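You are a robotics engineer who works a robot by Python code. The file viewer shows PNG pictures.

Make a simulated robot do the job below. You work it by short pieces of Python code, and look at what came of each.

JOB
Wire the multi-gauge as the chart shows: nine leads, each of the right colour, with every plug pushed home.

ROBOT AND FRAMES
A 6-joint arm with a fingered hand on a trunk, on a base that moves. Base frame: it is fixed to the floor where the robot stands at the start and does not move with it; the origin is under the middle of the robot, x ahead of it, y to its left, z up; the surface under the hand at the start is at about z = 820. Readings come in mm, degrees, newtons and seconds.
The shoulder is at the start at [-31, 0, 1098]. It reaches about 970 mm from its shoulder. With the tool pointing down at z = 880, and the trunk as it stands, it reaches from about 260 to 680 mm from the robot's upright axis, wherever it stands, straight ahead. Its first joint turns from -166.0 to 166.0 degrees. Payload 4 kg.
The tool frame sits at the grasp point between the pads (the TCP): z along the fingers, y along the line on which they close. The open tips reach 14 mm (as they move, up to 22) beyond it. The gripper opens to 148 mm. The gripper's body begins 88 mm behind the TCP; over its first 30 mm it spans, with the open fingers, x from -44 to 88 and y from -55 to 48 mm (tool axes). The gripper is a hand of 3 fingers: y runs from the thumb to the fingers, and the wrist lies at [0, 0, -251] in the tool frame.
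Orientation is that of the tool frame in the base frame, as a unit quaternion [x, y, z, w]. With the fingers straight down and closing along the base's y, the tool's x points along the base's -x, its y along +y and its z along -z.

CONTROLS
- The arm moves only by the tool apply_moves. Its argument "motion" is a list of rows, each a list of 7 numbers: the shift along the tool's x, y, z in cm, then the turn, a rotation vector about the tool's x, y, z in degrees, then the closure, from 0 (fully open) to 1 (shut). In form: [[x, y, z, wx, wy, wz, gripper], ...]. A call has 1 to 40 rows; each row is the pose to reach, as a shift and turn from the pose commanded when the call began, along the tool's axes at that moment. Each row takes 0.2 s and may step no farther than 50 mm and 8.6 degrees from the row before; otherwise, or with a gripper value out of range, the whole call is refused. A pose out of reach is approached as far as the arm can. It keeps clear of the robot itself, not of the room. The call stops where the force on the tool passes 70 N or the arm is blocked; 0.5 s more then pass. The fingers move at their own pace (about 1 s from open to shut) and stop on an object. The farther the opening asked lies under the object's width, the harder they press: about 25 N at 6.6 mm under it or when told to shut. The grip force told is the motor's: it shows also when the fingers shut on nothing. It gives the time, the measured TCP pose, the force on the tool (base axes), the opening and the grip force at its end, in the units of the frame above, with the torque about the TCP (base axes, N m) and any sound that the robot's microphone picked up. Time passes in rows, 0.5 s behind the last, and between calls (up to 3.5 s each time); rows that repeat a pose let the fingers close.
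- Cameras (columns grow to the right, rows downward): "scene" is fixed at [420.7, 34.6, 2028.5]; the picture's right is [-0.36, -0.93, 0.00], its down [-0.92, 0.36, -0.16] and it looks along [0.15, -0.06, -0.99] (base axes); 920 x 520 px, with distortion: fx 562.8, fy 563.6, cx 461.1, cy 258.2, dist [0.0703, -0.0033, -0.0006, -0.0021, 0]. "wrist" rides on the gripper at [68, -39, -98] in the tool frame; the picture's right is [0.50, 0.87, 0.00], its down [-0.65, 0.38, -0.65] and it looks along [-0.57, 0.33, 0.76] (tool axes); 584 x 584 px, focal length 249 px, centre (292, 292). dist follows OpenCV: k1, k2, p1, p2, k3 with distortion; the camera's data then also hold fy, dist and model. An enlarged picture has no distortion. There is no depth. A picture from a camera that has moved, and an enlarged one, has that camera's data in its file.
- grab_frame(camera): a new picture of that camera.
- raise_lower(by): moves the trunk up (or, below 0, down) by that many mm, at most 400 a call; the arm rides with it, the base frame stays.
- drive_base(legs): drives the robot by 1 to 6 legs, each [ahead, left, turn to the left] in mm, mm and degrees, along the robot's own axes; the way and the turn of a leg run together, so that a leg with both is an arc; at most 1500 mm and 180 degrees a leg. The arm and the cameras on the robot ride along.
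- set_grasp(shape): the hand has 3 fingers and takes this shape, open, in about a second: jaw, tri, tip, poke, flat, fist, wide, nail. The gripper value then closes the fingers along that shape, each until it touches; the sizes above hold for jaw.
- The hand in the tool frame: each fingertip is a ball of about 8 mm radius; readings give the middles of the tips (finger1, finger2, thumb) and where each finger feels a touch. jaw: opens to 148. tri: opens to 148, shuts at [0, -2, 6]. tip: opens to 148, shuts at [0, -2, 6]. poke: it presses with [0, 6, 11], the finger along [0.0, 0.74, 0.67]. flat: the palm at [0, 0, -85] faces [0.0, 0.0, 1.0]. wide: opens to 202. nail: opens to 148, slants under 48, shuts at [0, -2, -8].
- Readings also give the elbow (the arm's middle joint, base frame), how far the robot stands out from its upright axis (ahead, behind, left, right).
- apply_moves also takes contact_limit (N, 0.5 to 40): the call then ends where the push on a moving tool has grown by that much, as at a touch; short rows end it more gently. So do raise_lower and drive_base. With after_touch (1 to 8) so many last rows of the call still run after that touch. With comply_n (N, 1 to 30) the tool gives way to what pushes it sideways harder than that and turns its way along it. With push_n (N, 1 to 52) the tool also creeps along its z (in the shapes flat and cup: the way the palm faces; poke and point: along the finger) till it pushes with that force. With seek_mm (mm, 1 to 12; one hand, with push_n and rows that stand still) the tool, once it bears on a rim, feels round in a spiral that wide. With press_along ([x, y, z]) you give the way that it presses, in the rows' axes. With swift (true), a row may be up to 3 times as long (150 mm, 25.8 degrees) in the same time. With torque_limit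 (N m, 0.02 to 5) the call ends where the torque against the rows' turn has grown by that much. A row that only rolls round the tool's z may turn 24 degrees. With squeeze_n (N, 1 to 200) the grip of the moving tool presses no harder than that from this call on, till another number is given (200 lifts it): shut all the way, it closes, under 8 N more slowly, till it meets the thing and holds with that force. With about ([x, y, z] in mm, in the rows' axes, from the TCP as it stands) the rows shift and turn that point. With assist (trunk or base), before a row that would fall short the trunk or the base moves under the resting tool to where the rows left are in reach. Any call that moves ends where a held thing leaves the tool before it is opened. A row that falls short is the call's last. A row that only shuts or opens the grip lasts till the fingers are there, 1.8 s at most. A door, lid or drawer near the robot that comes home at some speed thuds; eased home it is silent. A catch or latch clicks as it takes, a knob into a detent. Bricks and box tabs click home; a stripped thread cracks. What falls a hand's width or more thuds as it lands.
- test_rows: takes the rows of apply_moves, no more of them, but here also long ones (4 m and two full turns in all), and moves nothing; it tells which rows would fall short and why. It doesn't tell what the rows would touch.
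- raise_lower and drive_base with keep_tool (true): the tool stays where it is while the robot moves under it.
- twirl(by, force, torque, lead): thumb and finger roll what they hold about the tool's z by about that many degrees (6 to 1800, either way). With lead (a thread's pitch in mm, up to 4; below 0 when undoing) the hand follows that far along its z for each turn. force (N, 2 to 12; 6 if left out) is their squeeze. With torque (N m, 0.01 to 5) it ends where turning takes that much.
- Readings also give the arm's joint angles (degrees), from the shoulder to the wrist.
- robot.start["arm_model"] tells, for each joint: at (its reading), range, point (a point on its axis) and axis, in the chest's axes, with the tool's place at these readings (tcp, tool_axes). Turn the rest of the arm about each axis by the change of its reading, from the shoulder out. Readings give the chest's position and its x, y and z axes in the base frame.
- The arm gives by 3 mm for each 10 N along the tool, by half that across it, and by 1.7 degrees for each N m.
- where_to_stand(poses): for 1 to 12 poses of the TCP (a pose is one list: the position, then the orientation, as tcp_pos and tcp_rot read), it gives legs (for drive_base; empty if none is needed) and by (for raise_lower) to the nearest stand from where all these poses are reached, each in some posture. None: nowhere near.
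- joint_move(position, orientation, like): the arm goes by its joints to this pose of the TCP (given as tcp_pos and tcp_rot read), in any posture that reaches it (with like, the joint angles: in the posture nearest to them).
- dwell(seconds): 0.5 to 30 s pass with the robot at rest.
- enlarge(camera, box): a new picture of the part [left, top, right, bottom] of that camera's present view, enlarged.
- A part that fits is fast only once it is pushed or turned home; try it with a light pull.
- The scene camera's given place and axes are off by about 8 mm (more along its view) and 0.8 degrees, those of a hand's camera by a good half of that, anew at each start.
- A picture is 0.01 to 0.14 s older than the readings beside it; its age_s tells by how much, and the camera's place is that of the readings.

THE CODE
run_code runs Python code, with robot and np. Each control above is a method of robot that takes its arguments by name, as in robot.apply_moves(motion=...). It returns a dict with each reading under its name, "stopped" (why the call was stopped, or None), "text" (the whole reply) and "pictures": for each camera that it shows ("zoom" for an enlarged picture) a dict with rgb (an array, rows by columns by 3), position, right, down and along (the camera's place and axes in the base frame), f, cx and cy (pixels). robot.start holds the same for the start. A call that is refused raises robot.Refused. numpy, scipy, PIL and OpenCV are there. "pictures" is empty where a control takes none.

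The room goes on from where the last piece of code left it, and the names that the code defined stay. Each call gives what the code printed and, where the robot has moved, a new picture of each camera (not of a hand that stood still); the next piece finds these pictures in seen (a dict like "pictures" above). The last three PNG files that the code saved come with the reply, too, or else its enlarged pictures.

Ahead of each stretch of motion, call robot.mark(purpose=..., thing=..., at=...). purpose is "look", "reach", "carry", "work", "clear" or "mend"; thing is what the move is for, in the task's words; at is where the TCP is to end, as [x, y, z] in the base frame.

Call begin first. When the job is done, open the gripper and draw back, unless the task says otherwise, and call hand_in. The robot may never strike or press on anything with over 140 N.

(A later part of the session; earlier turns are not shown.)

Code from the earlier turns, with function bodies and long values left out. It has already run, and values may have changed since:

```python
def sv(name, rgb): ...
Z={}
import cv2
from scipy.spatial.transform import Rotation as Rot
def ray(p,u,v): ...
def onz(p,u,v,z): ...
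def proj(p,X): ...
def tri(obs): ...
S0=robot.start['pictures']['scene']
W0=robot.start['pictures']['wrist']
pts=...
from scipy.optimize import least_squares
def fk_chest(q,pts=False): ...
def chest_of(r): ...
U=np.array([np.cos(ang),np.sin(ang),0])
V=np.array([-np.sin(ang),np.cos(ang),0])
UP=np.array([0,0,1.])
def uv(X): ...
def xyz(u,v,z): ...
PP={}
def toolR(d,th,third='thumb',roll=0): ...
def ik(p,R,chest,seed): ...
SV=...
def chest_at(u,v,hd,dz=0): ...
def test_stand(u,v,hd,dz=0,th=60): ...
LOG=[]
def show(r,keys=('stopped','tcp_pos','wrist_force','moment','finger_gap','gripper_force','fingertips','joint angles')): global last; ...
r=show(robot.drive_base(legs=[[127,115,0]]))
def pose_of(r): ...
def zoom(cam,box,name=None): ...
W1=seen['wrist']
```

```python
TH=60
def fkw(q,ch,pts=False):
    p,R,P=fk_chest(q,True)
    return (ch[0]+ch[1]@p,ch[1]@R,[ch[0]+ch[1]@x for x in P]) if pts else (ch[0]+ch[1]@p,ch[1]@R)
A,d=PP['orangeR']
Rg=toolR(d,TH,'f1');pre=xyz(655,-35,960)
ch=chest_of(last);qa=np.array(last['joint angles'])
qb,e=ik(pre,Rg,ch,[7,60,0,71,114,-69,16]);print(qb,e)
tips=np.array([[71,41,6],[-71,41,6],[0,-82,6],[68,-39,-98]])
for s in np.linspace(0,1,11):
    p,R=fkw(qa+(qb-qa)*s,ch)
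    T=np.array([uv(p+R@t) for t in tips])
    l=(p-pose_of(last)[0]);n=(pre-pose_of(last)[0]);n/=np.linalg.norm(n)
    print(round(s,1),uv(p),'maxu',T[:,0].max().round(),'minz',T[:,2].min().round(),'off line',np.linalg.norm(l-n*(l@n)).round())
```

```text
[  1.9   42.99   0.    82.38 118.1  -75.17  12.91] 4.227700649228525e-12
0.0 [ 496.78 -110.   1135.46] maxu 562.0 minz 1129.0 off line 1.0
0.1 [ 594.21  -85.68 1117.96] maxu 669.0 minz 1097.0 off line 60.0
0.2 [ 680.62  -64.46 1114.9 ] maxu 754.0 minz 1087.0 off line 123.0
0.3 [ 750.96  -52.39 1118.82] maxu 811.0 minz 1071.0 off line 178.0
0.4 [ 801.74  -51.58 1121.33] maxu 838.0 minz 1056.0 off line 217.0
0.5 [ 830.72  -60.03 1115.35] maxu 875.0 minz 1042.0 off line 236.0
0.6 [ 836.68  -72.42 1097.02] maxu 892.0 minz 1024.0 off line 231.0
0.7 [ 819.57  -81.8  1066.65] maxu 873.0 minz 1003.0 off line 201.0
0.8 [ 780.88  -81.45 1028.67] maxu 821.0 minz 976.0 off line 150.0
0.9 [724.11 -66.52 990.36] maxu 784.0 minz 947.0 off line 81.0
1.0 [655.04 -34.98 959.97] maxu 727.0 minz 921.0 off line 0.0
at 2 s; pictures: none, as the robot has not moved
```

```python
X,e=tri([(Z['chart'],820,327),(W1,152,337)]);print('chart lower right',uv(X),e)
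def onu(p,a,b,u):
    o,d=ray(p,a,b);return o+d*(u-o@U)/(d@U)
for px in [(868,62),(22,247),(192,469)]: print(uv(onu(Z['chart'],*px,uv(X)[0])))
for pre in (xyz(580,-40,985),xyz(540,-40,1000)):
  qb,e=ik(pre,Rg,ch,[7,60,0,71,114,-69,16]);print(qb,e)
  for s in np.linspace(0,1,11):
    p,R=fkw(qa+(qb-qa)*s,ch)
    T=np.array([uv(p+R@t) for t in tips])
    l=(p-pose_of(last)[0]);n=(pre-pose_of(last)[0]);n/=np.linalg.norm(n)
    print(round(s,1),uv(p),'maxu',T[:,0].max().round(),'minz',T[:,2].min().round(),'off line',np.linalg.norm(l-n*np.clip(l@n,0,np.linalg.norm(pre-pose_of(last)[0]))).round())
```

```text
chart lower right [ 879.01 -128.32  934.87] [18.5, 18.5]
[ 879.01 -115.64 1222.78]
[ 879.01  299.81 1232.81]
[879.01 302.6  933.44]
[  1.71  31.71   0.   101.02 116.27 -71.94  19.81] 2.53753628616511e-12
0.0 [ 496.78 -110.   1135.46] maxu 562.0 minz 1129.0 off line 2.0
0.1 [ 583.27  -80.1  1115.63] maxu 659.0 minz 1096.0 off line 66.0
0.2 [ 659.    -54.3  1109.19] maxu 734.0 minz 1081.0 off line 130.0
0.3 [ 719.67  -38.53 1109.33] maxu 782.0 minz 1062.0 off line 183.0
0.4 [ 762.08  -34.91 1108.57] maxu 800.0 minz 1045.0 off line 219.0
0.5 [ 783.85  -41.6  1100.96] maxu 831.0 minz 1030.0 off line 234.0
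0.6 [ 783.39  -53.77 1083.66] maxu 842.0 minz 1015.0 off line 226.0
0.7 [ 760.26  -65.05 1057.76] maxu 817.0 minz 997.0 off line 196.0
0.8 [ 715.79  -69.26 1027.95] maxu 758.0 minz 977.0 off line 145.0
0.9 [ 653.65  -61.7  1001.24] maxu 713.0 minz 958.0 off line 78.0
1.0 [580.03 -39.98 984.97] maxu 652.0 minz 946.0 off line 0.0
[  1.25  25.88   0.   109.58 115.72 -71.04  22.54] 6.414531847934869e-13
0.0 [ 496.78 -110.   1135.46] maxu 562.0 minz 1129.0 off line 2.0
0.1 [ 578.6  -77.2 1115.2] maxu 654.0 minz 1096.0 off line 72.0
0.2 [ 649.56  -48.93 1108.04] maxu 725.0 minz 1079.0 off line 139.0
0.3 [ 705.61  -31.14 1107.35] maxu 768.0 minz 1060.0 off line 193.0
0.4 [ 743.7   -25.94 1105.96] maxu 783.0 minz 1043.0 off line 228.0
0.5 [ 761.42  -31.64 1098.26] maxu 809.0 minz 1029.0 off line 241.0
0.6 [ 757.09  -43.56 1081.82] maxu 816.0 minz 1015.0 off line 232.0
0.7 [ 730.22  -55.58 1058.04] maxu 787.0 minz 999.0 off line 199.0
0.8 [ 682.14  -61.71 1031.81] maxu 725.0 minz 982.0 off line 147.0
0.9 [ 616.6   -57.34 1010.09] maxu 676.0 minz 967.0 off line 79.0
1.0 [540.03 -39.98 999.98] maxu 612.0 minz 961.0 off line 0.0
at 2 s; pictures: none, as the robot has not moved
```

```python
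pre=xyz(550,-40,995)
qb,e=ik(pre,Rg,ch,[7,60,0,71,114,-69,16]);print(qb,e)
robot.mark(purpose='reach',thing='orange lead, right plug',at=list(map(float,pre)))
try:
    r=show(robot.joint_move(position=list(map(float,pre)),orientation=list(map(float,Rot.from_matrix(Rg).as_quat())),like=list(map(float,qb))))
    print(r['text'])
except robot.Refused as ex: print('refused',ex)
```

```text
[  1.37  27.47   0.   107.52 115.79 -71.17  22.06] 3.266713342007083e-13
stopped: None | tcp_pos: [540.2, -108.0, 994.3] | wrist_force: [-0.1, -0.3, -0.1] | moment: [-0.03, 0.01, 0.01] | finger_gap: 147.6 | gripper_force: 0.0 | fingertips: [[70.5, 40.8, 5.8], [-70.7, 41.2, 6.5], [0.7, -81.5, 6.5]] | joint angles: [1.2, 27.5, 0.0, 107.6, 115.9, -71.3, 22.4] | uv [549.51 -38.96 994.3 ]
time_s: 6.1
tcp_pos: [540.2, -108.0, 994.3]
tcp_rot: [0.705, -0.504, 0.208, 0.454]
wrist_force: [-0.1, -0.3, -0.1]
moment: [-0.03, 0.01, 0.01]
finger_gap: 147.6
gripper_force: 0.0
shape: jaw
fingertips: [[70.5, 40.8, 5.8], [-70.7, 41.2, 6.5], [0.7, -81.5, 6.5]]
joint angles: [1.2, 27.5, 0.0, 107.6, 115.9, -71.3, 22.4]
elbow: [348.9, 111.2, 1377.0]
trunk travel left (down, up): [-250.0, 67.0]
robot x, y, heading: [126.5, 118.1, -0.2]
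stands out: [523.0, 293.0, 354.0, 280.0]
chest position: [65.1, 116.6, 1102.7]
chest axes: [[0.988, -0.0023, -0.1542], [0.0024, 1.0, 0.0], [0.1542, -0.0004, 0.988]]
at 6 s; pictures: scene, wrist
```

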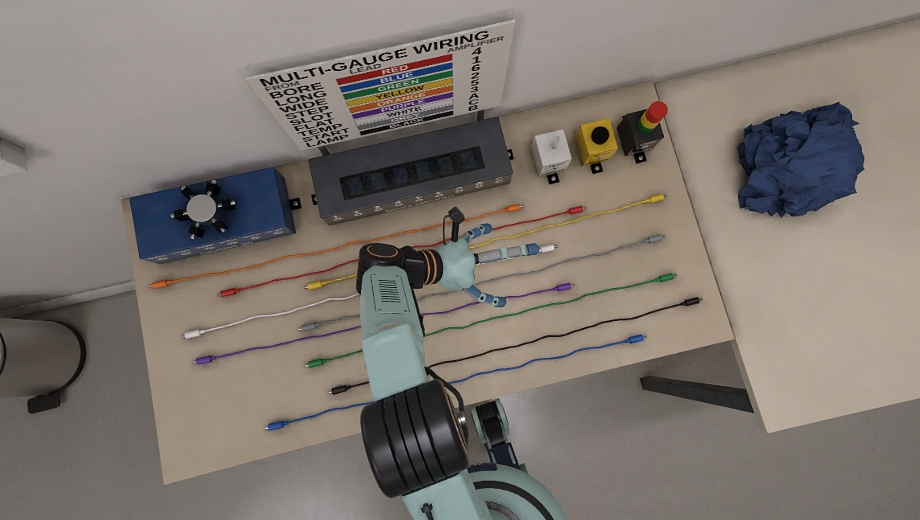

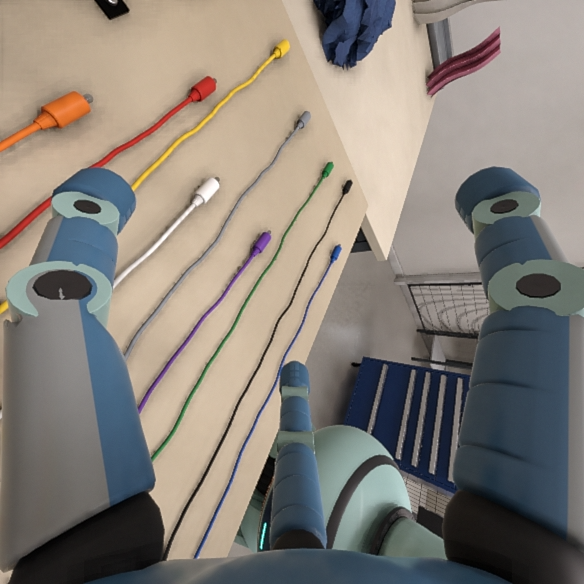

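```python
from scipy import ndimage as ndi
from scipy.spatial import ConvexHull
def projN(p,X):
    d=np.atleast_2d(X)-p['position'];z=d@p['along']
    return np.c_[p['cx']+p['f']*(d@p['right'])/z,p['cy']+p['f']*(d@p['down'])/z]
OFF=0.5  # pixel-centre convention: array index = image coordinate - OFF
def samp(img,P):
    return np.stack([ndi.map_coordinates(img[...,c],[P[...,1]-OFF,P[...,0]-OFF],order=1,mode='nearest') for c in range(3)],-1)
def frame(d):
    a=np.cross(UP,d);a/=np.linalg.norm(a);return a,np.cross(d,a)
PARTS={'body':[(0.4,6.1),(1,6.5),(27,6.5),(27.6,6.1)],'boot':[(28,4.2),(38,2.9)],'pin':[(0,2.5),(-7,2.5),(-8.3,2.15),(-9.2,1.2),(-9.5,0.1)]}
PARTS['body']=[(0,6.0),(0.6,6.5),(27.4,6.5),(28,6.0)]
def outline(p,A,d,parts=('body','boot'),step=5):
    a,b=frame(d);ph=np.linspace(0,2*np.pi,48,endpoint=False);H={};out=[]
    for k in PARTS:
        L=np.array([[s,r*np.cos(t),r*np.sin(t)] for s,r in PARTS[k] for t in ph])
        P=projN(p,A-L[:,:1]*d+L[:,1:2]*a+L[:,2:]*b);h=ConvexHull(P);H[k]=(L[h.vertices],P[h.vertices],h.equations)
    for k in parts:
        L,P,eq=H[k];n=len(P);seg=np.linalg.norm(np.roll(P,-1,0)-P,axis=1);cs=np.r_[0,np.cumsum(seg)]
        for t in np.arange(0,cs[-1],step):
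            i=min(np.searchsorted(cs,t,'right')-1,n-1);w=(t-cs[i])/seg[i];j=(i+1)%n
            x=P[i]*(1-w)+P[j]*w;e=(P[j]-P[i])/seg[i]
            if any((H[o][2][:,:2]@x+H[o][2][:,2]).max()<2 for o in PARTS if o!=k): continue
            if k=='boot' and min(L[i,0],L[j,0])>37.9: continue
            out.append(np.r_[L[i]*(1-w)+L[j]*w,e[1],-e[0]])
    return np.array(out)
def edges(p,A,d,rng,parts,mask=None):
    if 'sm' not in p: p['sm']=cv2.GaussianBlur(p['rgb'].astype(np.float32),(0,0),1.0)
    O=outline(p,A,d,parts);a,b=frame(d)
    P=projN(p,A-O[:,:1]*d+O[:,1:2]*a+O[:,2:3]*b);N=O[:,3:]
    t=np.arange(-rng,rng+.01,.5);I=samp(p['sm'],P[:,None]+t[None,:,None]*N[:,None])
    G=np.linalg.norm(np.gradient(I,axis=1),axis=2)*np.exp(-.5*(t/rng)**2)
    k=G.argmax(1);g=G.max(1);h,w=p['rgb'].shape[:2]
    ok=(g>1.2)&(k>0)&(k<len(t)-1)&(P[:,0]>3)&(P[:,0]<w-3)&(P[:,1]>3)&(P[:,1]<h-3)
    if mask is not None: ok&=mask(P)
    return O[ok],(P+t[k][:,None]*N)[ok]
def dirv(yaw,pitch): return np.array([np.cos(yaw)*np.cos(pitch),np.sin(yaw)*np.cos(pitch),np.sin(pitch)])
def fitplug(ps,A,d,prior=None,rngs=(16,10,6,4,3),parts=('body','boot'),mask=None):
    x=np.r_[A,np.arctan2(d[1],d[0]),np.arcsin(d[2])]
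    for rng in rngs:
        d=dirv(*x[3:]);E=[edges(p,x[:3],d,rng,parts,mask) for p in ps]
        def f(x):
            d=dirv(*x[3:]);a,b=frame(d);r=[]
            for p,(O,Q) in zip(ps,E):
                P=projN(p,x[:3]-O[:,:1]*d+O[:,1:2]*a+O[:,2:3]*b);e=((P-Q)*O[:,3:]).sum(1);c=rng/3
                r.append(np.sign(e)*c*np.sqrt(np.log1p((e/c)**2)))
            if prior: r.append(prior(x[:3],d))
            return np.concatenate(r)
        s=least_squares(f,x,x_scale=[1,1,1,.05,.05]);x=s.x
    return x[:3],dirv(*x[3:]),float(np.sqrt(np.mean(s.fun**2)))
def draw(p,A,d,img=None,col=(0,255,255)):
    img=p['rgb'].copy() if img is None else img
    O=outline(p,A,d,('body','boot','pin'),4);a,b=frame(d)
    for x,y in projN(p,A-O[:,:1]*d+O[:,1:2]*a+O[:,2:3]*b): cv2.circle(img,(int(round(x-OFF)),int(round(y-OFF))),1,col,-1)
    return img
def crop(img,c,h=100,out=None):
    m=cv2.copyMakeBorder(img,h,h,h,h,cv2.BORDER_CONSTANT);x,y=int(np.clip(c[0],0,img.shape[1]-1)),int(np.clip(c[1],0,img.shape[0]-1));t=m[y:y+2*h,x:x+2*h]
    return cv2.resize(t,(out,out),interpolation=cv2.INTER_CUBIC) if out else t
def sheet(ims,n):
    ims=list(ims)+[np.zeros_like(ims[0])]*(-len(ims)%n);return np.vstack([np.hstack(ims[i:i+n]) for i in range(0,len(ims),n)])
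W2=seen['wrist'];W2['tool']=pose_of(last);SC=S0
def zoom_at(cam,X,size=None,base=None):
    base=base or (SC if cam=='scene' else robot.grab_frame(camera='wrist')['pictures']['wrist'])
    c=proj(base,X)
    if cam=='scene': w,h,W,H=(size or 154),(size or 154)*520/920,920,520
    else: w=h=size or 98;W=H=584
    l=np.clip(c[0]-w/2,0,W-w);t=np.clip(c[1]-h/2,0,H-h)
    return zoom(cam,[l,t,l+w,t+h])
ontable=lambda z:(lambda A,d:np.array([(A[2]-z)*20,d[2]*1000]))
ims=[];OBS=[]
for k in PP:
    if k=='whiteR': continue
    p=zoom_at('scene',PP[k][0]-14*PP[k][1]);A,d,e=fitplug([p],*PP[k],prior=ontable(826.5),rngs=(12,8,5,3,3));PP[k]=(A,d)
    print(k,uv(A),round(np.degrees(np.arctan2(d@V,d@U)),1),round(e,2))
    ims.append(crop(draw(p,A,d),projN(p,A-14*d)[0],85));Z['s_'+k]=p
sv('fit.png',sheet(ims,6))
```

```text
orangeL [704.18 680.61 826.5 ] 88.5 0.62
redL [652.28 548.66 826.5 ] 89.5 0.65
yellowL [622.97 370.42 826.5 ] 90.4 0.64
whiteL [584.9  632.99 826.5 ] 89.8 0.73
greyL [539.93 400.41 826.5 ] 90.1 0.64
purpleL [527.1  620.09 826.5 ] 86.9 0.73
greenL [462.77 401.85 826.5 ] 89.8 0.64
blackL [397.71 365.42 826.5 ] 89.8 0.64
blueL [360.8  503.03 826.5 ] 89.3 0.64
orangeR [ 682.83 -113.75  826.5 ] -91.9 0.67
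redR [ 645.16 -244.47  826.5 ] -90.5 0.65
yellowR [ 627.62 -421.1   826.5 ] -89.5 0.44
greyR [ 542.47 -391.42  826.5 ] -88.9 0.71
purpleR [ 488.07 -172.88  826.5 ] -93.2 0.7
greenR [ 455.48 -389.44  826.5 ] -90.5 0.69
blueR [ 346.77 -289.08  826.5 ] -91.3 0.69
blackR [ 393.78 -425.54  826.5 ] -90.1 0.62
at 6 s; pictures: fit.png
```

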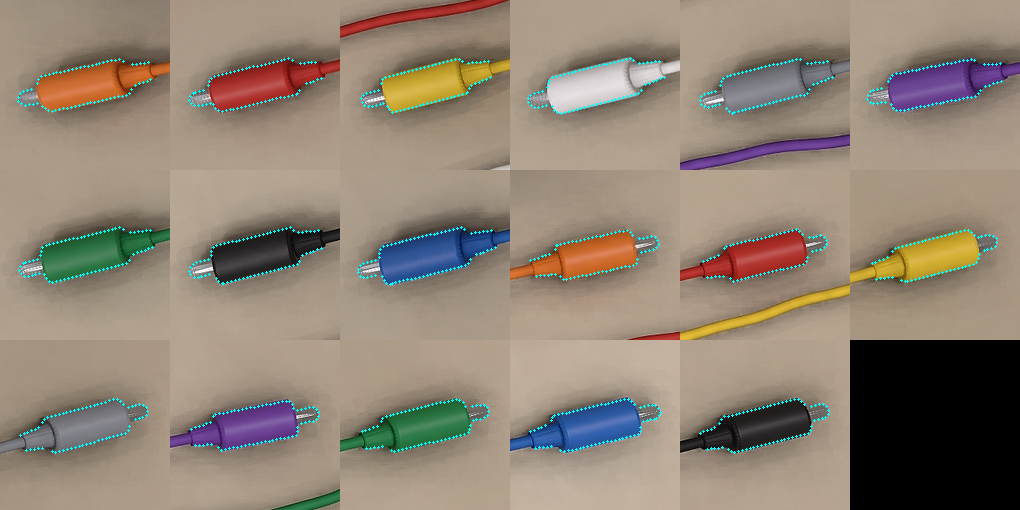

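```python
def coarse(p,A,d,ms=60,mask=None):
    sm=cv2.GaussianBlur(p['rgb'].astype(np.float32),(0,0),2.0);gx=cv2.Sobel(sm,cv2.CV_32F,1,0)/8;gy=cv2.Sobel(sm,cv2.CV_32F,0,1)/8
    O=outline(p,A,d,('body','boot'),5);a,b=frame(d);P=projN(p,A-O[:,:1]*d+O[:,1:2]*a+O[:,2:3]*b)
    if mask is not None: m=mask(P);O=O[m];P=P[m]
    sh=np.array([(i,j) for i in range(-ms,ms+1,2) for j in range(-ms,ms+1,2)])
    Q=np.round(P[None]+sh[:,None]-OFF).astype(int);h,w=sm.shape[:2];X=np.clip(Q[...,0],0,w-1);Y=np.clip(Q[...,1],0,h-1)
    sc=np.minimum(np.linalg.norm(gx[Y,X]*O[None,:,3,None]+gy[Y,X]*O[None,:,4,None],axis=2),8).mean(1)
    s=sh[sc.argmax()];z=(A-p['position'])@p['along']
    return A+(s[0]*p['right']+s[1]*p['down'])*z/p['f']
def ringfind(p,X,w=9,res=.2):
    g=np.arange(-w-9,w+9.01,res);vv,zz=np.meshgrid(g,g)
    P=projN(p,X+vv.reshape(-1,1)*V+zz.reshape(-1,1)*UP).reshape(len(g),len(g),2)
    I=samp(p['rgb'].astype(np.float32),P).mean(-1).astype(np.float32)
    t=np.arange(-9,9.01,res);rr=np.hypot(*np.meshgrid(t,t))
    T=(np.clip((rr-2.8)/.8+.5,0,1)*np.clip((7.5-rr)/.8+.5,0,1)).astype(np.float32)
    if X@V<-150 and X@V>-360: T=np.clip((rr-2.8)/.8+.5,0,1).astype(np.float32)
    C=cv2.matchTemplate(I,T,cv2.TM_CCOEFF_NORMED);j,i=np.unravel_index(C.argmax(),C.shape)
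    def sub(a,b,c): return .5*(a-c)/(a-2*b+c)
    di=sub(*C[j,i-1:i+2]) if 0<i<C.shape[1]-1 else 0;dj=sub(*C[j-1:j+2,i]) if 0<j<C.shape[0]-1 else 0
    Y=X+(-w+(i+di)*res)*V+(-w+(j+dj)*res)*UP
    return projN(p,Y)[0],float(C.max()),Y,I
OBS=[];ims=[]
for k in PP:
    if k!='whiteR': OBS.append((k,Z['s_'+k],projN(Z['s_'+k],PP[k][0]-14*PP[k][1])[0]))
def addplug(k,p,ms=60):
    A,d=PP[k];A=coarse(p,A,d,ms);A0=A.copy();d0=d.copy()
    A,d,e=fitplug([p],A,d,prior=lambda A,d:np.r_[(A-A0)*.1,(d-d0)*100],rngs=(8,5,3,3))
    c=projN(p,A-14*d)[0];OBS.append((k,p,c));ims.append(crop(draw(p,A,d),c,130,170));return e
for k in ['orangeR','redR','yellowR','whiteR','greyR','purpleR','greenR','blackR','blueR']:
    addplug(k,zoom_at('wrist',PP[k][0]-14*PP[k][1],base=W2),90)
for k,z in [('blueR','w_blue'),('blackR','w_black'),('redR','w_small'),('orangeR','w_amp'),('orangeR','w1_amp'),('orangeL','w_jig'),('redL','w_jig'),('yellowL','w_jig'),('orangeL','w1_jig'),('redL','w1_jig'),('yellowL','w1_jig')]:
    addplug(k,Z[z],70)
sv('fit.png',sheet(ims,7))
SK={k:xyz(744,v,860) for k,v in SV.items()}
ims=[]
for k,o in pts.items():
    if k not in SV: continue
    for z,a,b in o+[(n,None,None) for n in (['w1_amp'] if len(k)==1 else ['w1_jig'] if SV[k]>0 else [])]:
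        p=Z[z];X=SK[k] if a is None else onu(p,a,b,744)
        c,s,Y,I=ringfind(p,X,w=4 if a else 14)
        if s>.6 and not(k=='6' and z=='w_amp'): OBS.append((k,p,c))
        print(k,z,round(s,2),uv(Y),end='; ')
    print()
```

```text
1 amp 0.68 [744.   274.1  855.61]; 1 w_amp 0.69 [744.   273.59 859.78]; 1 w1_amp 0.68 [744.   273.35 858.53]; 
2 amp 0.69 [744.   229.95 854.12]; 2 w_amp 0.69 [744.   228.99 859.6 ]; 2 w1_amp 0.65 [744.   228.63 858.25]; 
3 amp 0.67 [744.   185.74 852.59]; 3 w_amp 0.69 [744.   184.41 859.52]; 3 w1_amp 0.64 [744.   183.75 857.89]; 
4 amp 0.68 [744.   141.41 851.16]; 4 w_amp 0.68 [744.   139.68 859.45]; 4 w1_amp 0.64 [744.   138.83 857.7 ]; 
5 amp 0.68 [744.    97.14 849.56]; 5 w_amp 0.66 [744.    95.03 859.35]; 5 w1_amp 0.65 [744.    93.79 857.35]; 
6 amp 0.66 [744.    52.69 848.05]; 6 w_amp 0.65 [744.    50.22 859.22]; 6 w1_amp 0.63 [744.    48.81 857.15]; 
A amp 0.66 [744.     8.1  846.55]; A w_amp 0.65 [744.     5.47 859.1 ]; A w1_amp 0.62 [744.     3.56 856.75]; 
B amp 0.66 [744.   -36.49 844.95]; B w_amp 0.65 [744.   -39.44 858.99]; B w1_amp 0.62 [744.   -41.78 856.45]; 
C amp 0.65 [744.   -81.22 843.46]; C w_amp 0.64 [744.   -84.42 858.84]; C w1_amp 0.61 [744.   -87.12 856.19]; 
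BORE jig 0.73 [744.   632.93 868.14]; BORE w_jig 0.7 [744.   637.57 860.48]; BORE w1_jig 0.69 [744.   637.48 860.81]; 
LONG jig 0.73 [744.  586.5 866.6]; LONG w_jig 0.71 [744.   590.4  860.32]; LONG w1_jig 0.71 [744.   590.42 860.49]; 
WIDE jig 0.73 [744.   540.15 865.  ]; WIDE w_jig 0.7 [744.   543.27 860.25]; WIDE w1_jig 0.7 [744.   543.36 860.21]; 
STEP jig 0.72 [744.   493.61 863.42]; STEP w_jig 0.7 [744.   496.05 860.14]; STEP w1_jig 0.7 [744.   496.18 859.93]; 
SLOT jig 0.71 [744.   446.99 861.81]; SLOT w_jig 0.7 [744.   448.78 860.01]; SLOT w1_jig 0.69 [744.   448.88 859.66]; 
FLAT jig 0.7 [744.   400.27 860.21]; FLAT w_jig 0.69 [744.   401.39 859.94]; FLAT w1_jig 0.68 [744.   401.46 859.34]; 
TEMP small 0.85 [ 744.   -207.54  838.42]; TEMP w_small 0.83 [ 744.   -211.36  858.5 ]; 
START small 0.72 [ 744.   -309.74  834.84]; START w_small 0.77 [ 744.   -314.18  858.34];
at 6 s; pictures: fit.png
```

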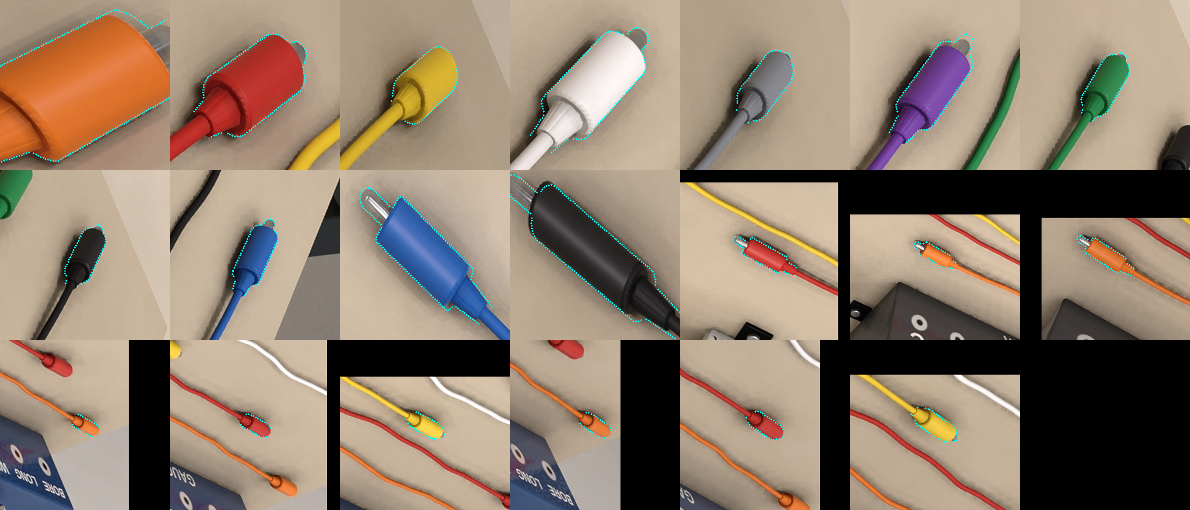

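```python
CAL={'wrist':np.zeros(6),'scene':np.zeros(6)}
def raw(p):
    if 'raw' not in p: p['raw']=(np.array(p['position'],float),np.c_[p['right'],p['down'],p['along']])
    return p['raw']
def corr(p,c):
    t,R=raw(p);return t+R@c[:3],R@Rot.from_rotvec(np.radians(c[3:])).as_matrix()
def recal(p):
    t,R=corr(p,CAL['wrist' if 'tool' in p else 'scene']);p['position']=t;p['right'],p['down'],p['along']=R.T;return p
def BA(OBS,verbose=True,extra=None):
    names=sorted({o[0] for o in OBS});ni={n:i for i,n in enumerate(names)}
    views=sorted({tuple(np.round(raw(o[1])[0],2)) for o in OBS if 'tool' in o[1]});vi={v:i for i,v in enumerate(views)}
    X0=np.array([SK[n] if n in SV else PC.get(n,PP[n][0]-14*PP[n][1]) for n in names])
    x0=np.r_[CAL['wrist'],CAL['scene'],826.5,860,X0[:,:2].ravel(),np.zeros(6*len(views))];nv=14+2*len(names)
    VI=[vi[tuple(np.round(raw(o[1])[0],2))] if 'tool' in o[1] else -1 for o in OBS]
    def f(x,det=False):
        r=[x[:3]/3,x[3:6]/.4,x[6:9]/8,x[9:12]/.7,(x[nv:].reshape(-1,6)/[.5,.5,.5,.06,.06,.06]).ravel()];D=[]
        for (n,p,c),v in zip(OBS,VI):
            t,R=corr(p,x[:6]+x[nv+6*v:nv+6*v+6] if v>=0 else x[6:12])
            X=np.r_[x[14+2*ni[n]:16+2*ni[n]],x[13] if n in SV else x[12]];d=R.T@(X-t)
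            e=(np.array([p['cx'],p['cy']])+p['f']*d[:2]/d[2]-c)*d[2]/p['f'];D.append(e/(.25 if n in SV else .5))
        if extra: r.append(extra(x))
        return np.array(D) if det else np.concatenate(r+D)
    s=least_squares(f,x0,loss='soft_l1',f_scale=1.5);x=s.x
    sd=np.sqrt(np.diag(np.linalg.inv(s.jac.T@s.jac)))
    CAL['wrist'],CAL['scene']=x[:6].copy(),x[6:12].copy()
    D=f(x,True)
    if verbose:
        print('wrist',x[:6],sd[:6]);print('scene',x[6:12],sd[6:12]);print('z',x[12:14],sd[12:14],'rms',np.sqrt((D**2).mean()))
        print('bad',[(o[0],'tool' in o[1],d.round(1)) for o,d in zip(OBS,D) if np.abs(d).max()>3])
    for n in names:
        X=np.r_[x[14+2*ni[n]:16+2*ni[n]],x[13] if n in SV else x[12]]
        if n in SV: SK[n]=X
        else: PC[n]=X
    return x
PC={}
x=BA(OBS)
for n in SV: print(n,uv(SK[n]),end='; ')
print()
for n in PC: print(n,uv(PC[n]),end='; ')
```

```text
wrist [0.55 0.16 2.81 0.12 0.16 0.32] [1.94 1.97 1.99 0.11 0.13 0.13]
scene [ 2.03  9.06 -7.89  0.3   0.33 -0.  ] [3.97 4.46 4.91 0.21 0.19 0.16]
z [830.62 863.62] [2.92 2.88] rms 0.237802671746311
bad []
1 [737.69 266.14 863.62]; 2 [737.28 221.91 863.62]; 3 [736.87 177.7  863.62]; 4 [736.52 133.52 863.62]; 5 [736.11  89.39 863.62]; 6 [735.74  45.26 863.62]; A [735.31   1.07 863.62]; B [734.91 -43.09 863.62]; C [734.52 -87.25 863.62]; BORE [740.88 629.16 863.62]; LONG [740.46 581.86 863.62]; WIDE [740.05 534.72 863.62]; STEP [739.64 487.52 863.62]; SLOT [739.22 440.33 863.62]; FLAT [738.81 393.13 863.62]; TEMP [ 733.32 -211.41  863.62]; START [ 732.46 -311.55  863.62]; LAMP [ 744. -410.  860.]; 
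blackL [391.97 343.9  830.62]; blackR [ 387.56 -421.04  830.62]; blueL [355.08 481.25 830.62]; blueR [ 340.63 -284.02  830.62]; greenL [457.06 380.29 830.62]; greenR [ 449.51 -385.3   830.62]; greyL [534.37 378.85 830.62]; greyR [ 536.5  -387.4   830.62]; orangeL [698.14 658.51 830.62]; orangeR [ 678.02 -108.6   830.62]; purpleL [520.79 598.03 830.62]; purpleR [ 483.12 -167.67  830.62]; redL [646.49 526.99 830.62]; redR [ 640.04 -239.63  830.62]; whiteL [579.3  610.91 830.62]; whiteR [ 572.84 -153.94  830.62]; yellowL [617.44 348.95 830.62]; yellowR [ 622.29 -417.48  830.62];
at 6 s; pictures: none, as the robot has not moved
```

```python
from scipy.interpolate import CubicSpline, PchipInterpolator
from scipy.spatial.transform import RotationSpline
ang=np.radians(-7.77);U=np.array([np.cos(ang),np.sin(ang),0]);V=np.array([-np.sin(ang),np.cos(ang),0])
SK['LAMP']=SK['START']+(SK['START']-SK['TEMP'])
for k in PC: PP[k]=(PC[k]+14*PP[k][1],PP[k][1])
GRIP=0.0
def path(wps,start=None,vmax=42,wmax=7.5,nmin=2):
    """wps: (pos,R,grip); one flowing path through them, eased at both ends"""
    p0,R0=start or pose_of(last)
    P=np.array([p0]+[w[0] for w in wps]);Rs=Rot.from_matrix([R0]+[w[1] for w in wps]);G=np.array([GRIP]+[w[2] for w in wps])
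    L=np.maximum(np.linalg.norm(np.diff(P,axis=0),axis=1)/vmax,np.degrees((Rs[1:]*Rs[:-1].inv()).magnitude())/wmax)
    s=np.r_[0,np.cumsum(np.maximum(L,.3)**.8)];s/=s[-1]
    fp=PchipInterpolator(s,P);fg=PchipInterpolator(s,G)
    rv=(Rs*Rs[0].inv()).as_rotvec();fr=PchipInterpolator(s,rv)
    ss=np.linspace(0,1,400);dp=np.linalg.norm(np.diff(fp(ss),axis=0),axis=1)/vmax
    RR=Rot.from_rotvec(fr(ss));dr=np.degrees((RR[1:]*RR[:-1].inv()).magnitude())/wmax
    c=np.r_[0,np.cumsum(np.maximum(np.maximum(dp,dr),1e-4))];T=c[-1]
    n=max(nmin,int(np.ceil(T+1.6)))
    w=np.minimum(1,np.minimum(np.arange(1,n+1)*.5,np.arange(n,0,-1)*.36));w=np.cumsum(w)/w.sum()
    t=np.interp(w*T,c,ss)
    return [(fp(a),(Rot.from_rotvec(fr(a))*Rs[0]).as_matrix(),float(np.clip(fg(a),0,1))) for a in t]
def rows_of(poses,start=None):
    p0,R0=start or pose_of(last)
    return [[*map(float,R0.T@(p-p0)/10),*map(float,np.degrees(Rot.from_matrix(R0.T@R).as_rotvec())),float(g)] for p,R,g in poses]
def run(poses,start=None,**kw):
    global GRIP,CMD
    r=robot.apply_moves(motion=rows_of(poses,start),**kw);GRIP=poses[-1][2];CMD=poses[-1][:2]
    return show(r)
def simq(poses,q=None):
    q=np.array(last['joint angles']) if q is None else q;ch=chest_of(last);out=[]
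    for p,R,g in poses:
        qn,e=ik(p,R,ch,q);out.append(np.r_[qn,np.abs(qn-q).max(),e]);q=qn
    return np.array(out)
def mark(purpose,thing,at): robot.mark(purpose=purpose,thing=thing,at=[float(a) for a in at])
E1=np.array([np.cos(np.pi/6),.5,0])
def pinch_local(rho): return -E1*rho/2+np.array([0,0,6.])
A,d=PP['orangeR'];Rg=toolR(d,TH,'f1')
Pp=A-21*d+[0,0,1.5]
tgt=Pp-Rg@pinch_local(23)+[0,0,40]-d*15
mark('reach','orange lead, right plug',Pp-Rg@pinch_local(23))
ps=path([((pose_of(last)[0]+tgt)/2+[0,0,15],Rg,.7),(tgt,Rg,.8)])
print(len(ps),uv(tgt));r=run(ps)
```

```text
6 [679.5  -81.01 885.08]
stopped: None | tcp_pos: [657.6, -170.7, 886.5] | wrist_force: [-11.0, 5.1, 2.0] | moment: [0.08, 0.0, 0.87] | finger_gap: 50.4 | gripper_force: 0.1 | fingertips: [[26.9, 17.0, 4.9], [-27.4, 16.4, 6.2], [0.7, -33.9, 6.7]] | joint angles: [6.8, 51.4, 0.0, 79.5, 112.0, -66.9, 15.4] | uv [674.64 -80.23 886.5 ]
    ['touch: [-, -, [5.2, -69.1, -44.5]]', "joints allow a turn about the tool's z of: [150.0, -180.0]"]
at 8 s; pictures: scene, wrist
```

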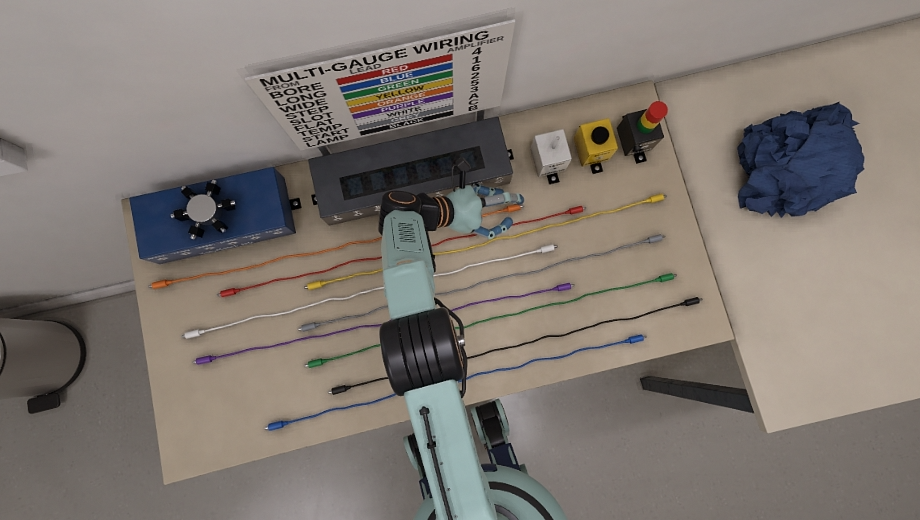

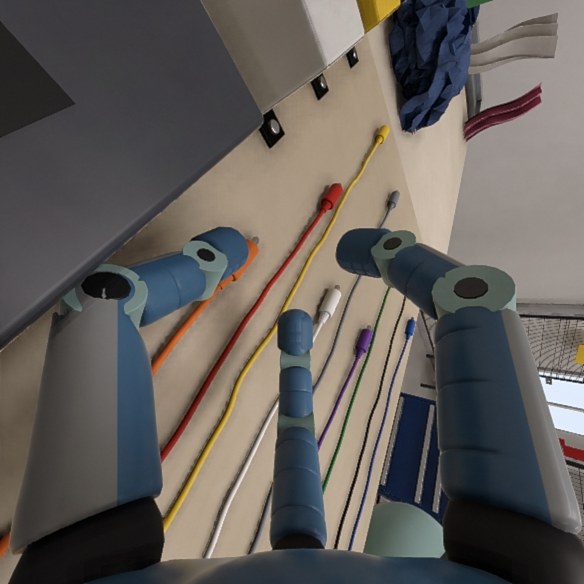

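```python
W3=seen['wrist'];W3['tool']=pose_of(last);recal(W3)
zoom('scene',[420,150,574,237],'s_hand2')
p=zoom('wrist',[300,180,560,440],'w_f1')
print(last['text'])
def tray(p,a,b):
    t,R=p['tool'];o,d=ray(p,a,b);return R.T@(o-t),R.T@d
def onfinger(p,a,b,angd,off):
    e=np.array([np.cos(np.radians(angd)),np.sin(np.radians(angd)),0]);n=np.array([-e[1],e[0],0])
    o,d=tray(p,a,b);n=n*np.sign(n@o);X=o+d*(off-o@n)/(d@n);return np.array([X@e,X[2]])
recal(W0)
for p,L in ((W0,[(504,207),(538,286)]),(W3,[(392,243),(471,288)])):
    for off in (8,10): print([onfinger(p,*a,30,off) for a in L])
```

```text
time_s: 7.8
tcp_pos: [657.6, -170.7, 886.5]
tcp_rot: [0.72, -0.483, 0.222, 0.445]
wrist_force: [-11.0, 5.1, 2.0]
moment: [0.08, 0.0, 0.87]
finger_gap: 50.4
gripper_force: 0.1
shape: jaw
fingertips: [[26.9, 17.0, 4.9], [-27.4, 16.4, 6.2], [0.7, -33.9, 6.7]]
touch: [-, -, [5.2, -69.1, -44.5]]
joint angles: [6.8, 51.4, 0.0, 79.5, 112.0, -66.9, 15.4]
elbow: [438.3, 80.1, 1250.1]
joints allow a turn about the tool's z of: [150.0, -180.0]
trunk travel left (down, up): [-250.0, 67.0]
robot x, y, heading: [126.3, 118.2, -0.2]
stands out: [637.0, 294.0, 355.0, 317.0]
chest position: [64.2, 116.7, 1102.2]
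chest axes: [[0.9883, -0.0023, -0.1526], [0.0022, 1.0, -0.0006], [0.1526, 0.0003, 0.9883]]
[array([ 80.27, -20.03]), array([ 68.98, -51.74])]
[array([ 78.86, -22.56]), array([ 67.95, -53.21])]
[array([ 48.19, -14.43]), array([ 58.64, -46.75])]
[array([ 47.87, -17.17]), array([ 57.97, -48.4 ])]
at 8 s; pictures: 052_zoom.png, 053_zoom.png
```

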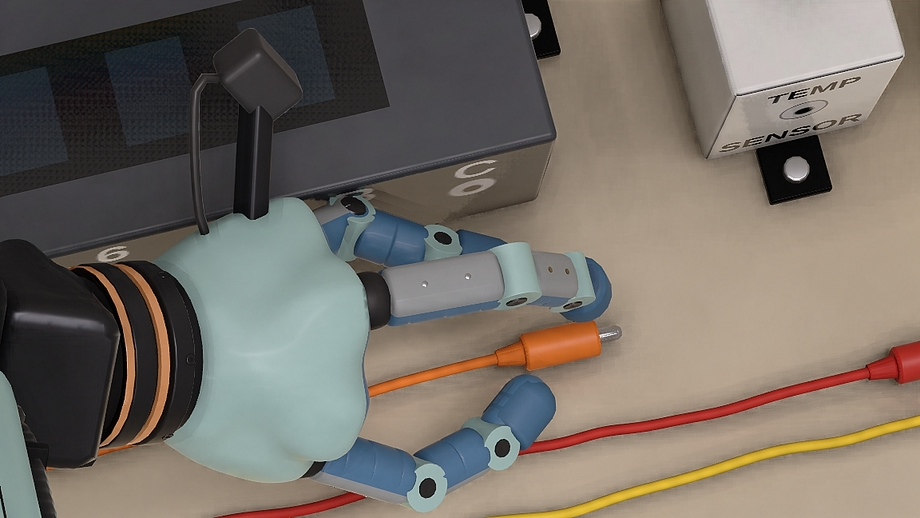

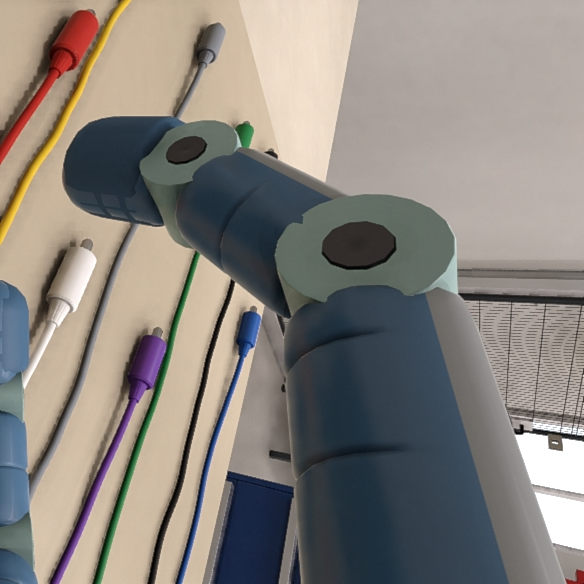

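```python
g=robot.grab_frame(camera='wrist');print(g.keys());print(g['text'])
p=recal(W3)
t,R=p['tool']
for tip in last['fingertips']: print(proj(p,t+R@np.array(tip)))
img=Z['w_f1'];recal(img);im=img['rgb'].copy()
for tip in last['fingertips']:
    X=t+R@np.array(tip);c=proj(img,X);rad=8*img['f']/((X-img['position'])@img['along'])
    cv2.circle(im,(int(c[0]),int(c[1])),int(rad),(0,255,255),1)
sv('fit.png',im)
```

```text
dict_keys(['stopped', 'text', 'taken', 'pictures'])
taken
[349.96 252.77]
[291.45 318.98]
[228.32 246.3 ]
at 8 s; pictures: fit.png
```

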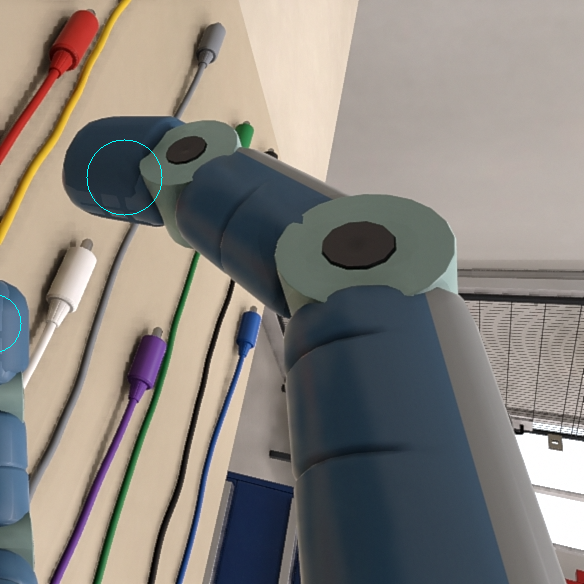

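```python
TH=55
def hd(deg): return U*np.cos(np.radians(deg))+V*np.sin(np.radians(deg))
A,d=PP['orangeR'];Rg=toolR(hd(-80),TH,'f1')
Pp=A-22*d+[0,0,1.5]
tgt=Pp-Rg@pinch_local(23)+[0,0,18]
mark('mend','ease the knuckle off the amplifier, on to the orange right plug',tgt)
ps=path([(CMD[0]-U*6+[0,0,-3],toolR(hd(-85),58,'f1'),.82),(tgt,Rg,.86)],start=CMD,vmax=20,wmax=5)
print(len(ps),uv(tgt));r=run(ps,start=CMD)
```

```text
5 [679.46 -96.1  862.98]
stopped: None | tcp_pos: [659.8, -188.6, 862.3] | wrist_force: [-0.4, -0.8, 1.0] | moment: [0.03, -0.01, 0.02] | finger_gap: 19.4 | gripper_force: 0.0 | fingertips: [[10.4, 6.2, 2.8], [-9.8, 5.4, 3.2], [-0.2, -15.1, 4.9]] | joint angles: [9.8, 48.6, 0.0, 87.7, 104.2, -54.2, 16.5] | uv [679.24 -97.67 862.3 ]
    ["joints allow a turn about the tool's z of: [150.0, -190.0]"]
at 10 s; pictures: scene, wrist
```

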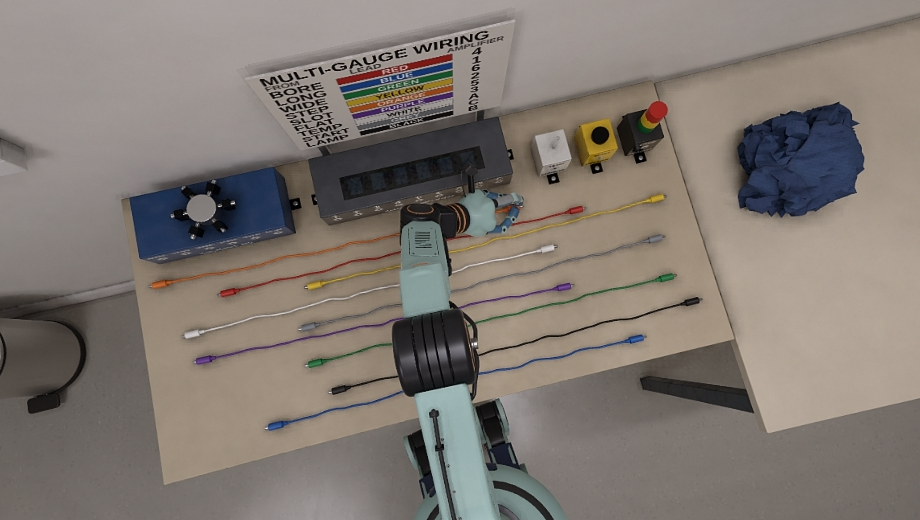

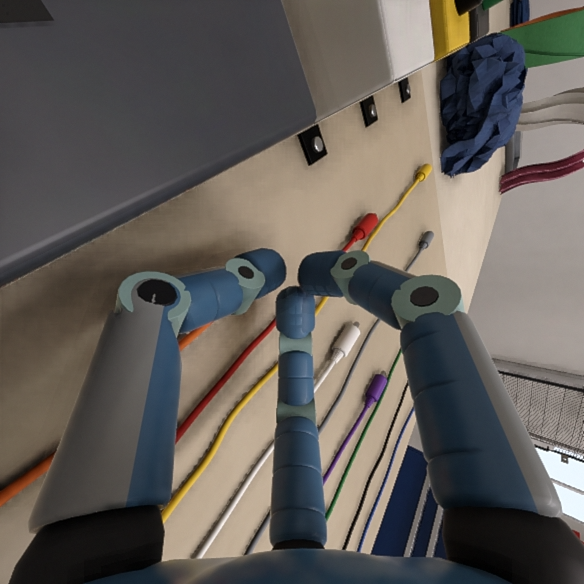

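```python
def tipsoverlay(p,r=None):
    r=r or last;t,R=pose_of(r);im=p['rgb'].copy()
    for tip in r['fingertips']:
        X=t+R@np.array(tip);c=proj(p,X);rad=8*p['f']/((X-p['position'])@p['along'])
        cv2.circle(im,(int(c[0]),int(c[1])),int(rad),(0,255,255),1)
    return im
W4=seen['wrist'];W4['tool']=pose_of(last);recal(W4)
p=recal(zoom('wrist',[220,205,370,355],'w_t'));sv('a.png',tipsoverlay(p))
p=recal(zoom('scene',[420,160,574,247],'s_t'));sv('b.png',tipsoverlay(p))
t,R=pose_of(last);print(R.T@(raw(W4)[0]-t))
```

```text
[ 67.53 -39.55 -98.69]
at 10 s; pictures: a.png, b.png
```

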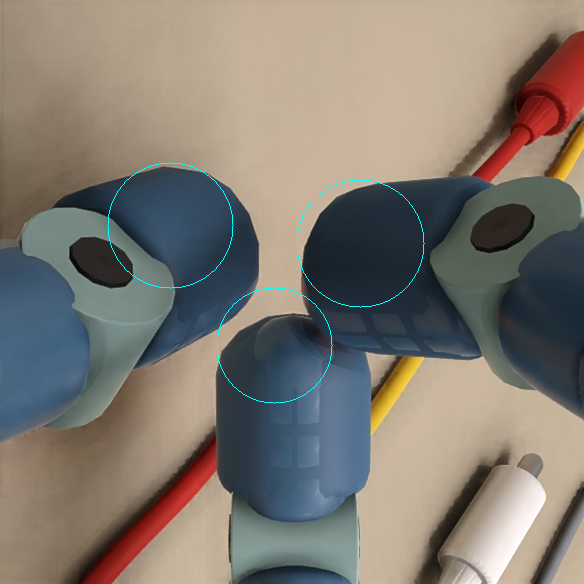

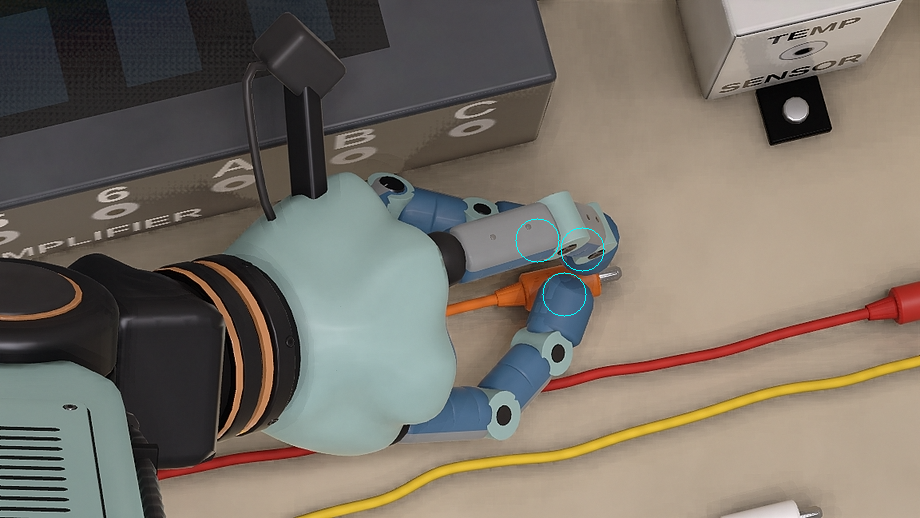

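```python
WV=[W0,W1,W2,W3,W4]
for p in WV:
    t,R=p['tool'];print(R.T@(raw(p)[0]-t),np.degrees(Rot.from_matrix(R.T@raw(p)[1]).as_rotvec()))
def fitball(p,c,rad,a0,a1,rng=14):
    sm=cv2.GaussianBlur(p['rgb'].astype(np.float32),(0,0),1.0);c=np.array(c,float)
    z=None
    for rg in (rng,8,4):
        an=np.radians(np.linspace(a0,a1,50));N=np.c_[np.cos(an),np.sin(an)];t=np.arange(-rg,rg+.01,.5)
        I=samp(sm,c+(rad+t[None,:,None])*N[:,None]);G=np.linalg.norm(np.gradient(I,axis=1),axis=2);Q=c+(rad+t[G.argmax(1)])[:,None]*N
        s=least_squares(lambda x:np.linalg.norm(Q-x[:2],axis=1)-x[2],np.r_[c,rad],loss='soft_l1');c=s.x[:2];rad=s.x[2]
    return c,rad,np.sqrt(np.mean(s.fun**2))
p=Z['w_t'];t,R=p['tool'];im=p['rgb'].copy()
for i,c,a0,a1 in [(2,(185,243),-100,55),(0,(380,262),-200,-100),(1,(293,392),-180,-85)]:
    c,rad,e=fitball(p,c,76,a0,a1);X=t+R@np.array(last['fingertips'][i]);z=(X-p['position'])@p['along']
    print(i,c,rad*z/p['f'],e,(c-proj(p,X))*z/p['f']);cv2.circle(im,(int(c[0]),int(c[1])),int(rad),(0,255,255),1)
sv('a.png',im)
```

```text
[ 68.39 -40.86 -97.54] [-36.94 -21.32  57.41]
[ 68.9  -39.9  -99.24] [-36.96 -21.35  57.49]
[ 68.23 -39.45 -95.85] [-37.16 -21.21  57.32]
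[ 68.73 -40.55 -97.91] [-37.28 -21.19  57.27]
[ 67.53 -39.55 -98.69] [-37.13 -21.32  57.45]
2 [171.33 255.59] 11.07229445841331 0.9810695979161843 [0.1  3.72]
0 [392.43 272.94] 11.471008475510585 1.1138045827187155 [4.03 3.64]
1 [285.99 385.19] 9.67787520759851 0.7074645443485844 [1.52 5.46]
at 10 s; pictures: a.png
```

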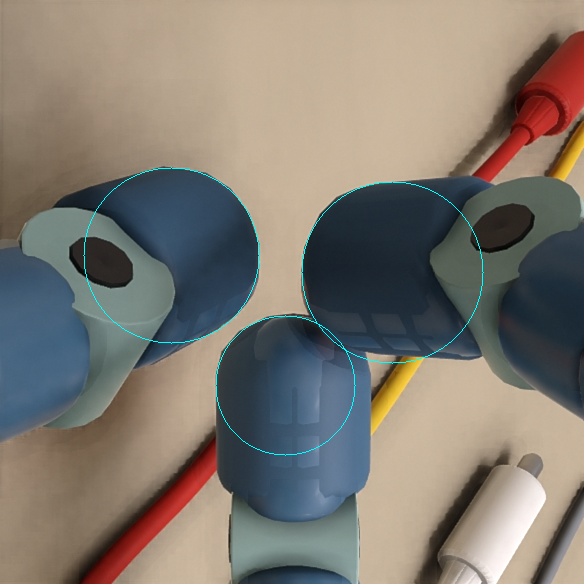

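```python
TCp=np.array([68.2,-39.4,-98.2]);TCR=Rot.from_rotvec(np.radians([-37.09,-21.28,57.39])).as_matrix()
def fuse(p):
    """average the two noisy pose readings (TCP and camera place)"""
    if 'fused' in p: return p
    t,R=p['tool'];c,Rc=raw(p)
    Rm=Rot.from_matrix([R,Rc@TCR.T]).mean().as_matrix();tm=(t+c-Rm@TCp)/2
    p['tool']=(tm,Rm);p['raw']=(tm+Rm@TCp,Rm@TCR);p['fused']=1;return p
for o in OBS:
    if 'tool' in o[1]: fuse(o[1])
    recal(o[1])
for p in WV: recal(fuse(p))
ims=[]
def addplug(k,p,ms=40,add=True):
    A,d=PP[k];A=coarse(p,A,d,ms);A0=A.copy();d0=d.copy()
    A,d,e=fitplug([p],A,d,prior=lambda A,d:np.r_[(A-A0)*.1,(d-d0)*60],rngs=(10,7,5,3,3))
    c=projN(p,A-14*d)[0]
    if add: OBS.append((k,p,c))
    ims.append(crop(draw(p,A,d),c,130,260));return e
for k in ['redR','yellowR','whiteR','greyR','purpleR']:
    print(addplug(k,recal(fuse(zoom_at('wrist',PP[k][0]-14*PP[k][1],base=W4)))))
sv('fit.png',sheet(ims,5))
x=BA(OBS,extra=lambda x:np.array([(x[0]+2.0+x[4]*np.pi/180*100)/.4,(x[1]+2.3)/1.5]))
for n in ['1','5','C','BORE','FLAT','TEMP']: print(n,uv(SK[n]),end='; ')
print(uv(PC['orangeR']))
```

```text
0.6394840510594174
0.7689339302624145
0.68499465124178
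0.8765655275541998
0.7019384389902307
wrist [-2.3  -2.29  5.77  0.19  0.24  0.21] [0.46 0.91 1.03 0.09 0.11 0.11]
scene [ 3.96  8.74 -3.24  0.3   0.28 -0.15] [3.71 4.29 3.33 0.2  0.19 0.15]
z [827.07 859.99] [1.01 1.04] rms 0.702960693353789
bad [('greyR', True, array([ 8.2, -2.9]))]
1 [735.16 271.88 859.99]; 5 [735.66  95.26 859.99]; C [736.14 -81.2  859.99]; BORE [734.09 634.75 859.99]; FLAT [734.8  398.8  859.99]; TEMP [ 736.39 -205.29  859.99]; [ 680.   -103.19  827.07]
at 10 s; pictures: fit.png
```

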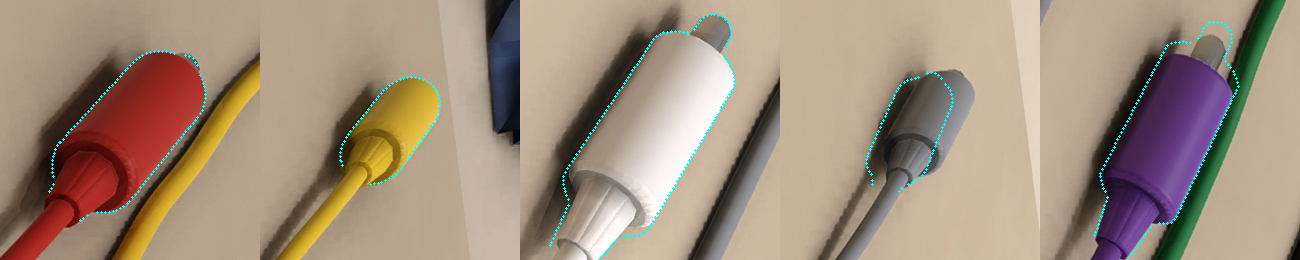

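```python
def feat(p):
    if 'ft' not in p:
        I=cv2.GaussianBlur(p['rgb'].astype(np.float32),(0,0),1.1);s=I.sum(-1,keepdims=True)+30
        c=(I+10)/s
        p['ft']=np.dstack([(c[...,0]-c[...,2])*300,(c[...,0]+c[...,2]-2*c[...,1])*170,np.log(s[...,0])*14]).astype(np.float32)
    p['sm']=p['ft'];return p
def coarse(p,A,d,ms=60,mask=None):
    sm=cv2.GaussianBlur(feat(p)['ft'],(0,0),1.7);gx=cv2.Sobel(sm,cv2.CV_32F,1,0)/8;gy=cv2.Sobel(sm,cv2.CV_32F,0,1)/8
    O=outline(p,A,d,('body','boot'),5);a,b=frame(d);P=projN(p,A-O[:,:1]*d+O[:,1:2]*a+O[:,2:3]*b)
    if mask is not None: m=mask(P);O=O[m];P=P[m]
    sh=np.array([(i,j) for i in range(-ms,ms+1,2) for j in range(-ms,ms+1,2)])
    Q=np.round(P[None]+sh[:,None]-OFF).astype(int);h,w=sm.shape[:2];X=np.clip(Q[...,0],0,w-1);Y=np.clip(Q[...,1],0,h-1)
    sc=np.minimum(np.linalg.norm(gx[Y,X]*O[None,:,3,None]+gy[Y,X]*O[None,:,4,None],axis=2),6).mean(1)
    s=sh[sc.argmax()];z=(A-p['position'])@p['along']
    return A+(s[0]*p['right']+s[1]*p['down'])*z/p['f']
for o in OBS: feat(recal(o[1]))
for k in PC: PP[k]=(PC[k]+14*PP[k][1],PP[k][1])
def setmodel(r,L=28,ch=.9,b0=4.,b1=2.7):
    PARTS['body']=[(0,r-ch),(ch*.3,r-ch*.3),(ch,r),(L-ch,r),(L-ch*.3,r-ch*.3),(L,r-ch)];PARTS['boot']=[(L,b0),(L+10,b1)]
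test=[o for o in OBS if o[0] in('redR','orangeR','blueR','yellowR','purpleR','greenR') and 'tool' in o[1] and o[1]['f']>1400]
for r_ in (5.75,6,6.25,6.5,6.75):
    setmodel(r_);res=[]
    for k,p,c in test:
        A,d=PP[k];A=coarse(p,A,d,16);A0=A.copy();d0=d.copy()
        A,d,e=fitplug([p],A,d,prior=lambda A,d:np.r_[(A-A0)*.02,d[2]*300],rngs=(8,5,3))
        res.append((e,np.linalg.norm(A-p['position'])/np.linalg.norm(PP[k][0]-p['position'])))
    print(r_,np.mean(res,0).round(3),np.array(res)[:,1])
```

```text
5.75 [0.71 0.89] [0.97 0.85 0.88 0.86 0.91 0.89 0.85 0.86 0.93 0.94]
6 [0.67 0.9 ] [0.97 0.89 0.91 0.86 0.94 0.92 0.89 0.89 0.9  0.86]
6.25 [0.63 0.93] [0.96 0.92 0.93 0.91 0.97 0.96 0.92 0.93 0.93 0.9 ]
6.5 [0.54 0.96] [0.94 0.97 0.96 0.94 0.99 0.98 0.96 0.96 0.96 0.94]
6.75 [0.47 0.99] [0.98 0.99 0.99 0.97 1.01 1.01 0.99 0.99 0.98 0.97]
at 10 s; pictures: none, as the robot has not moved
```

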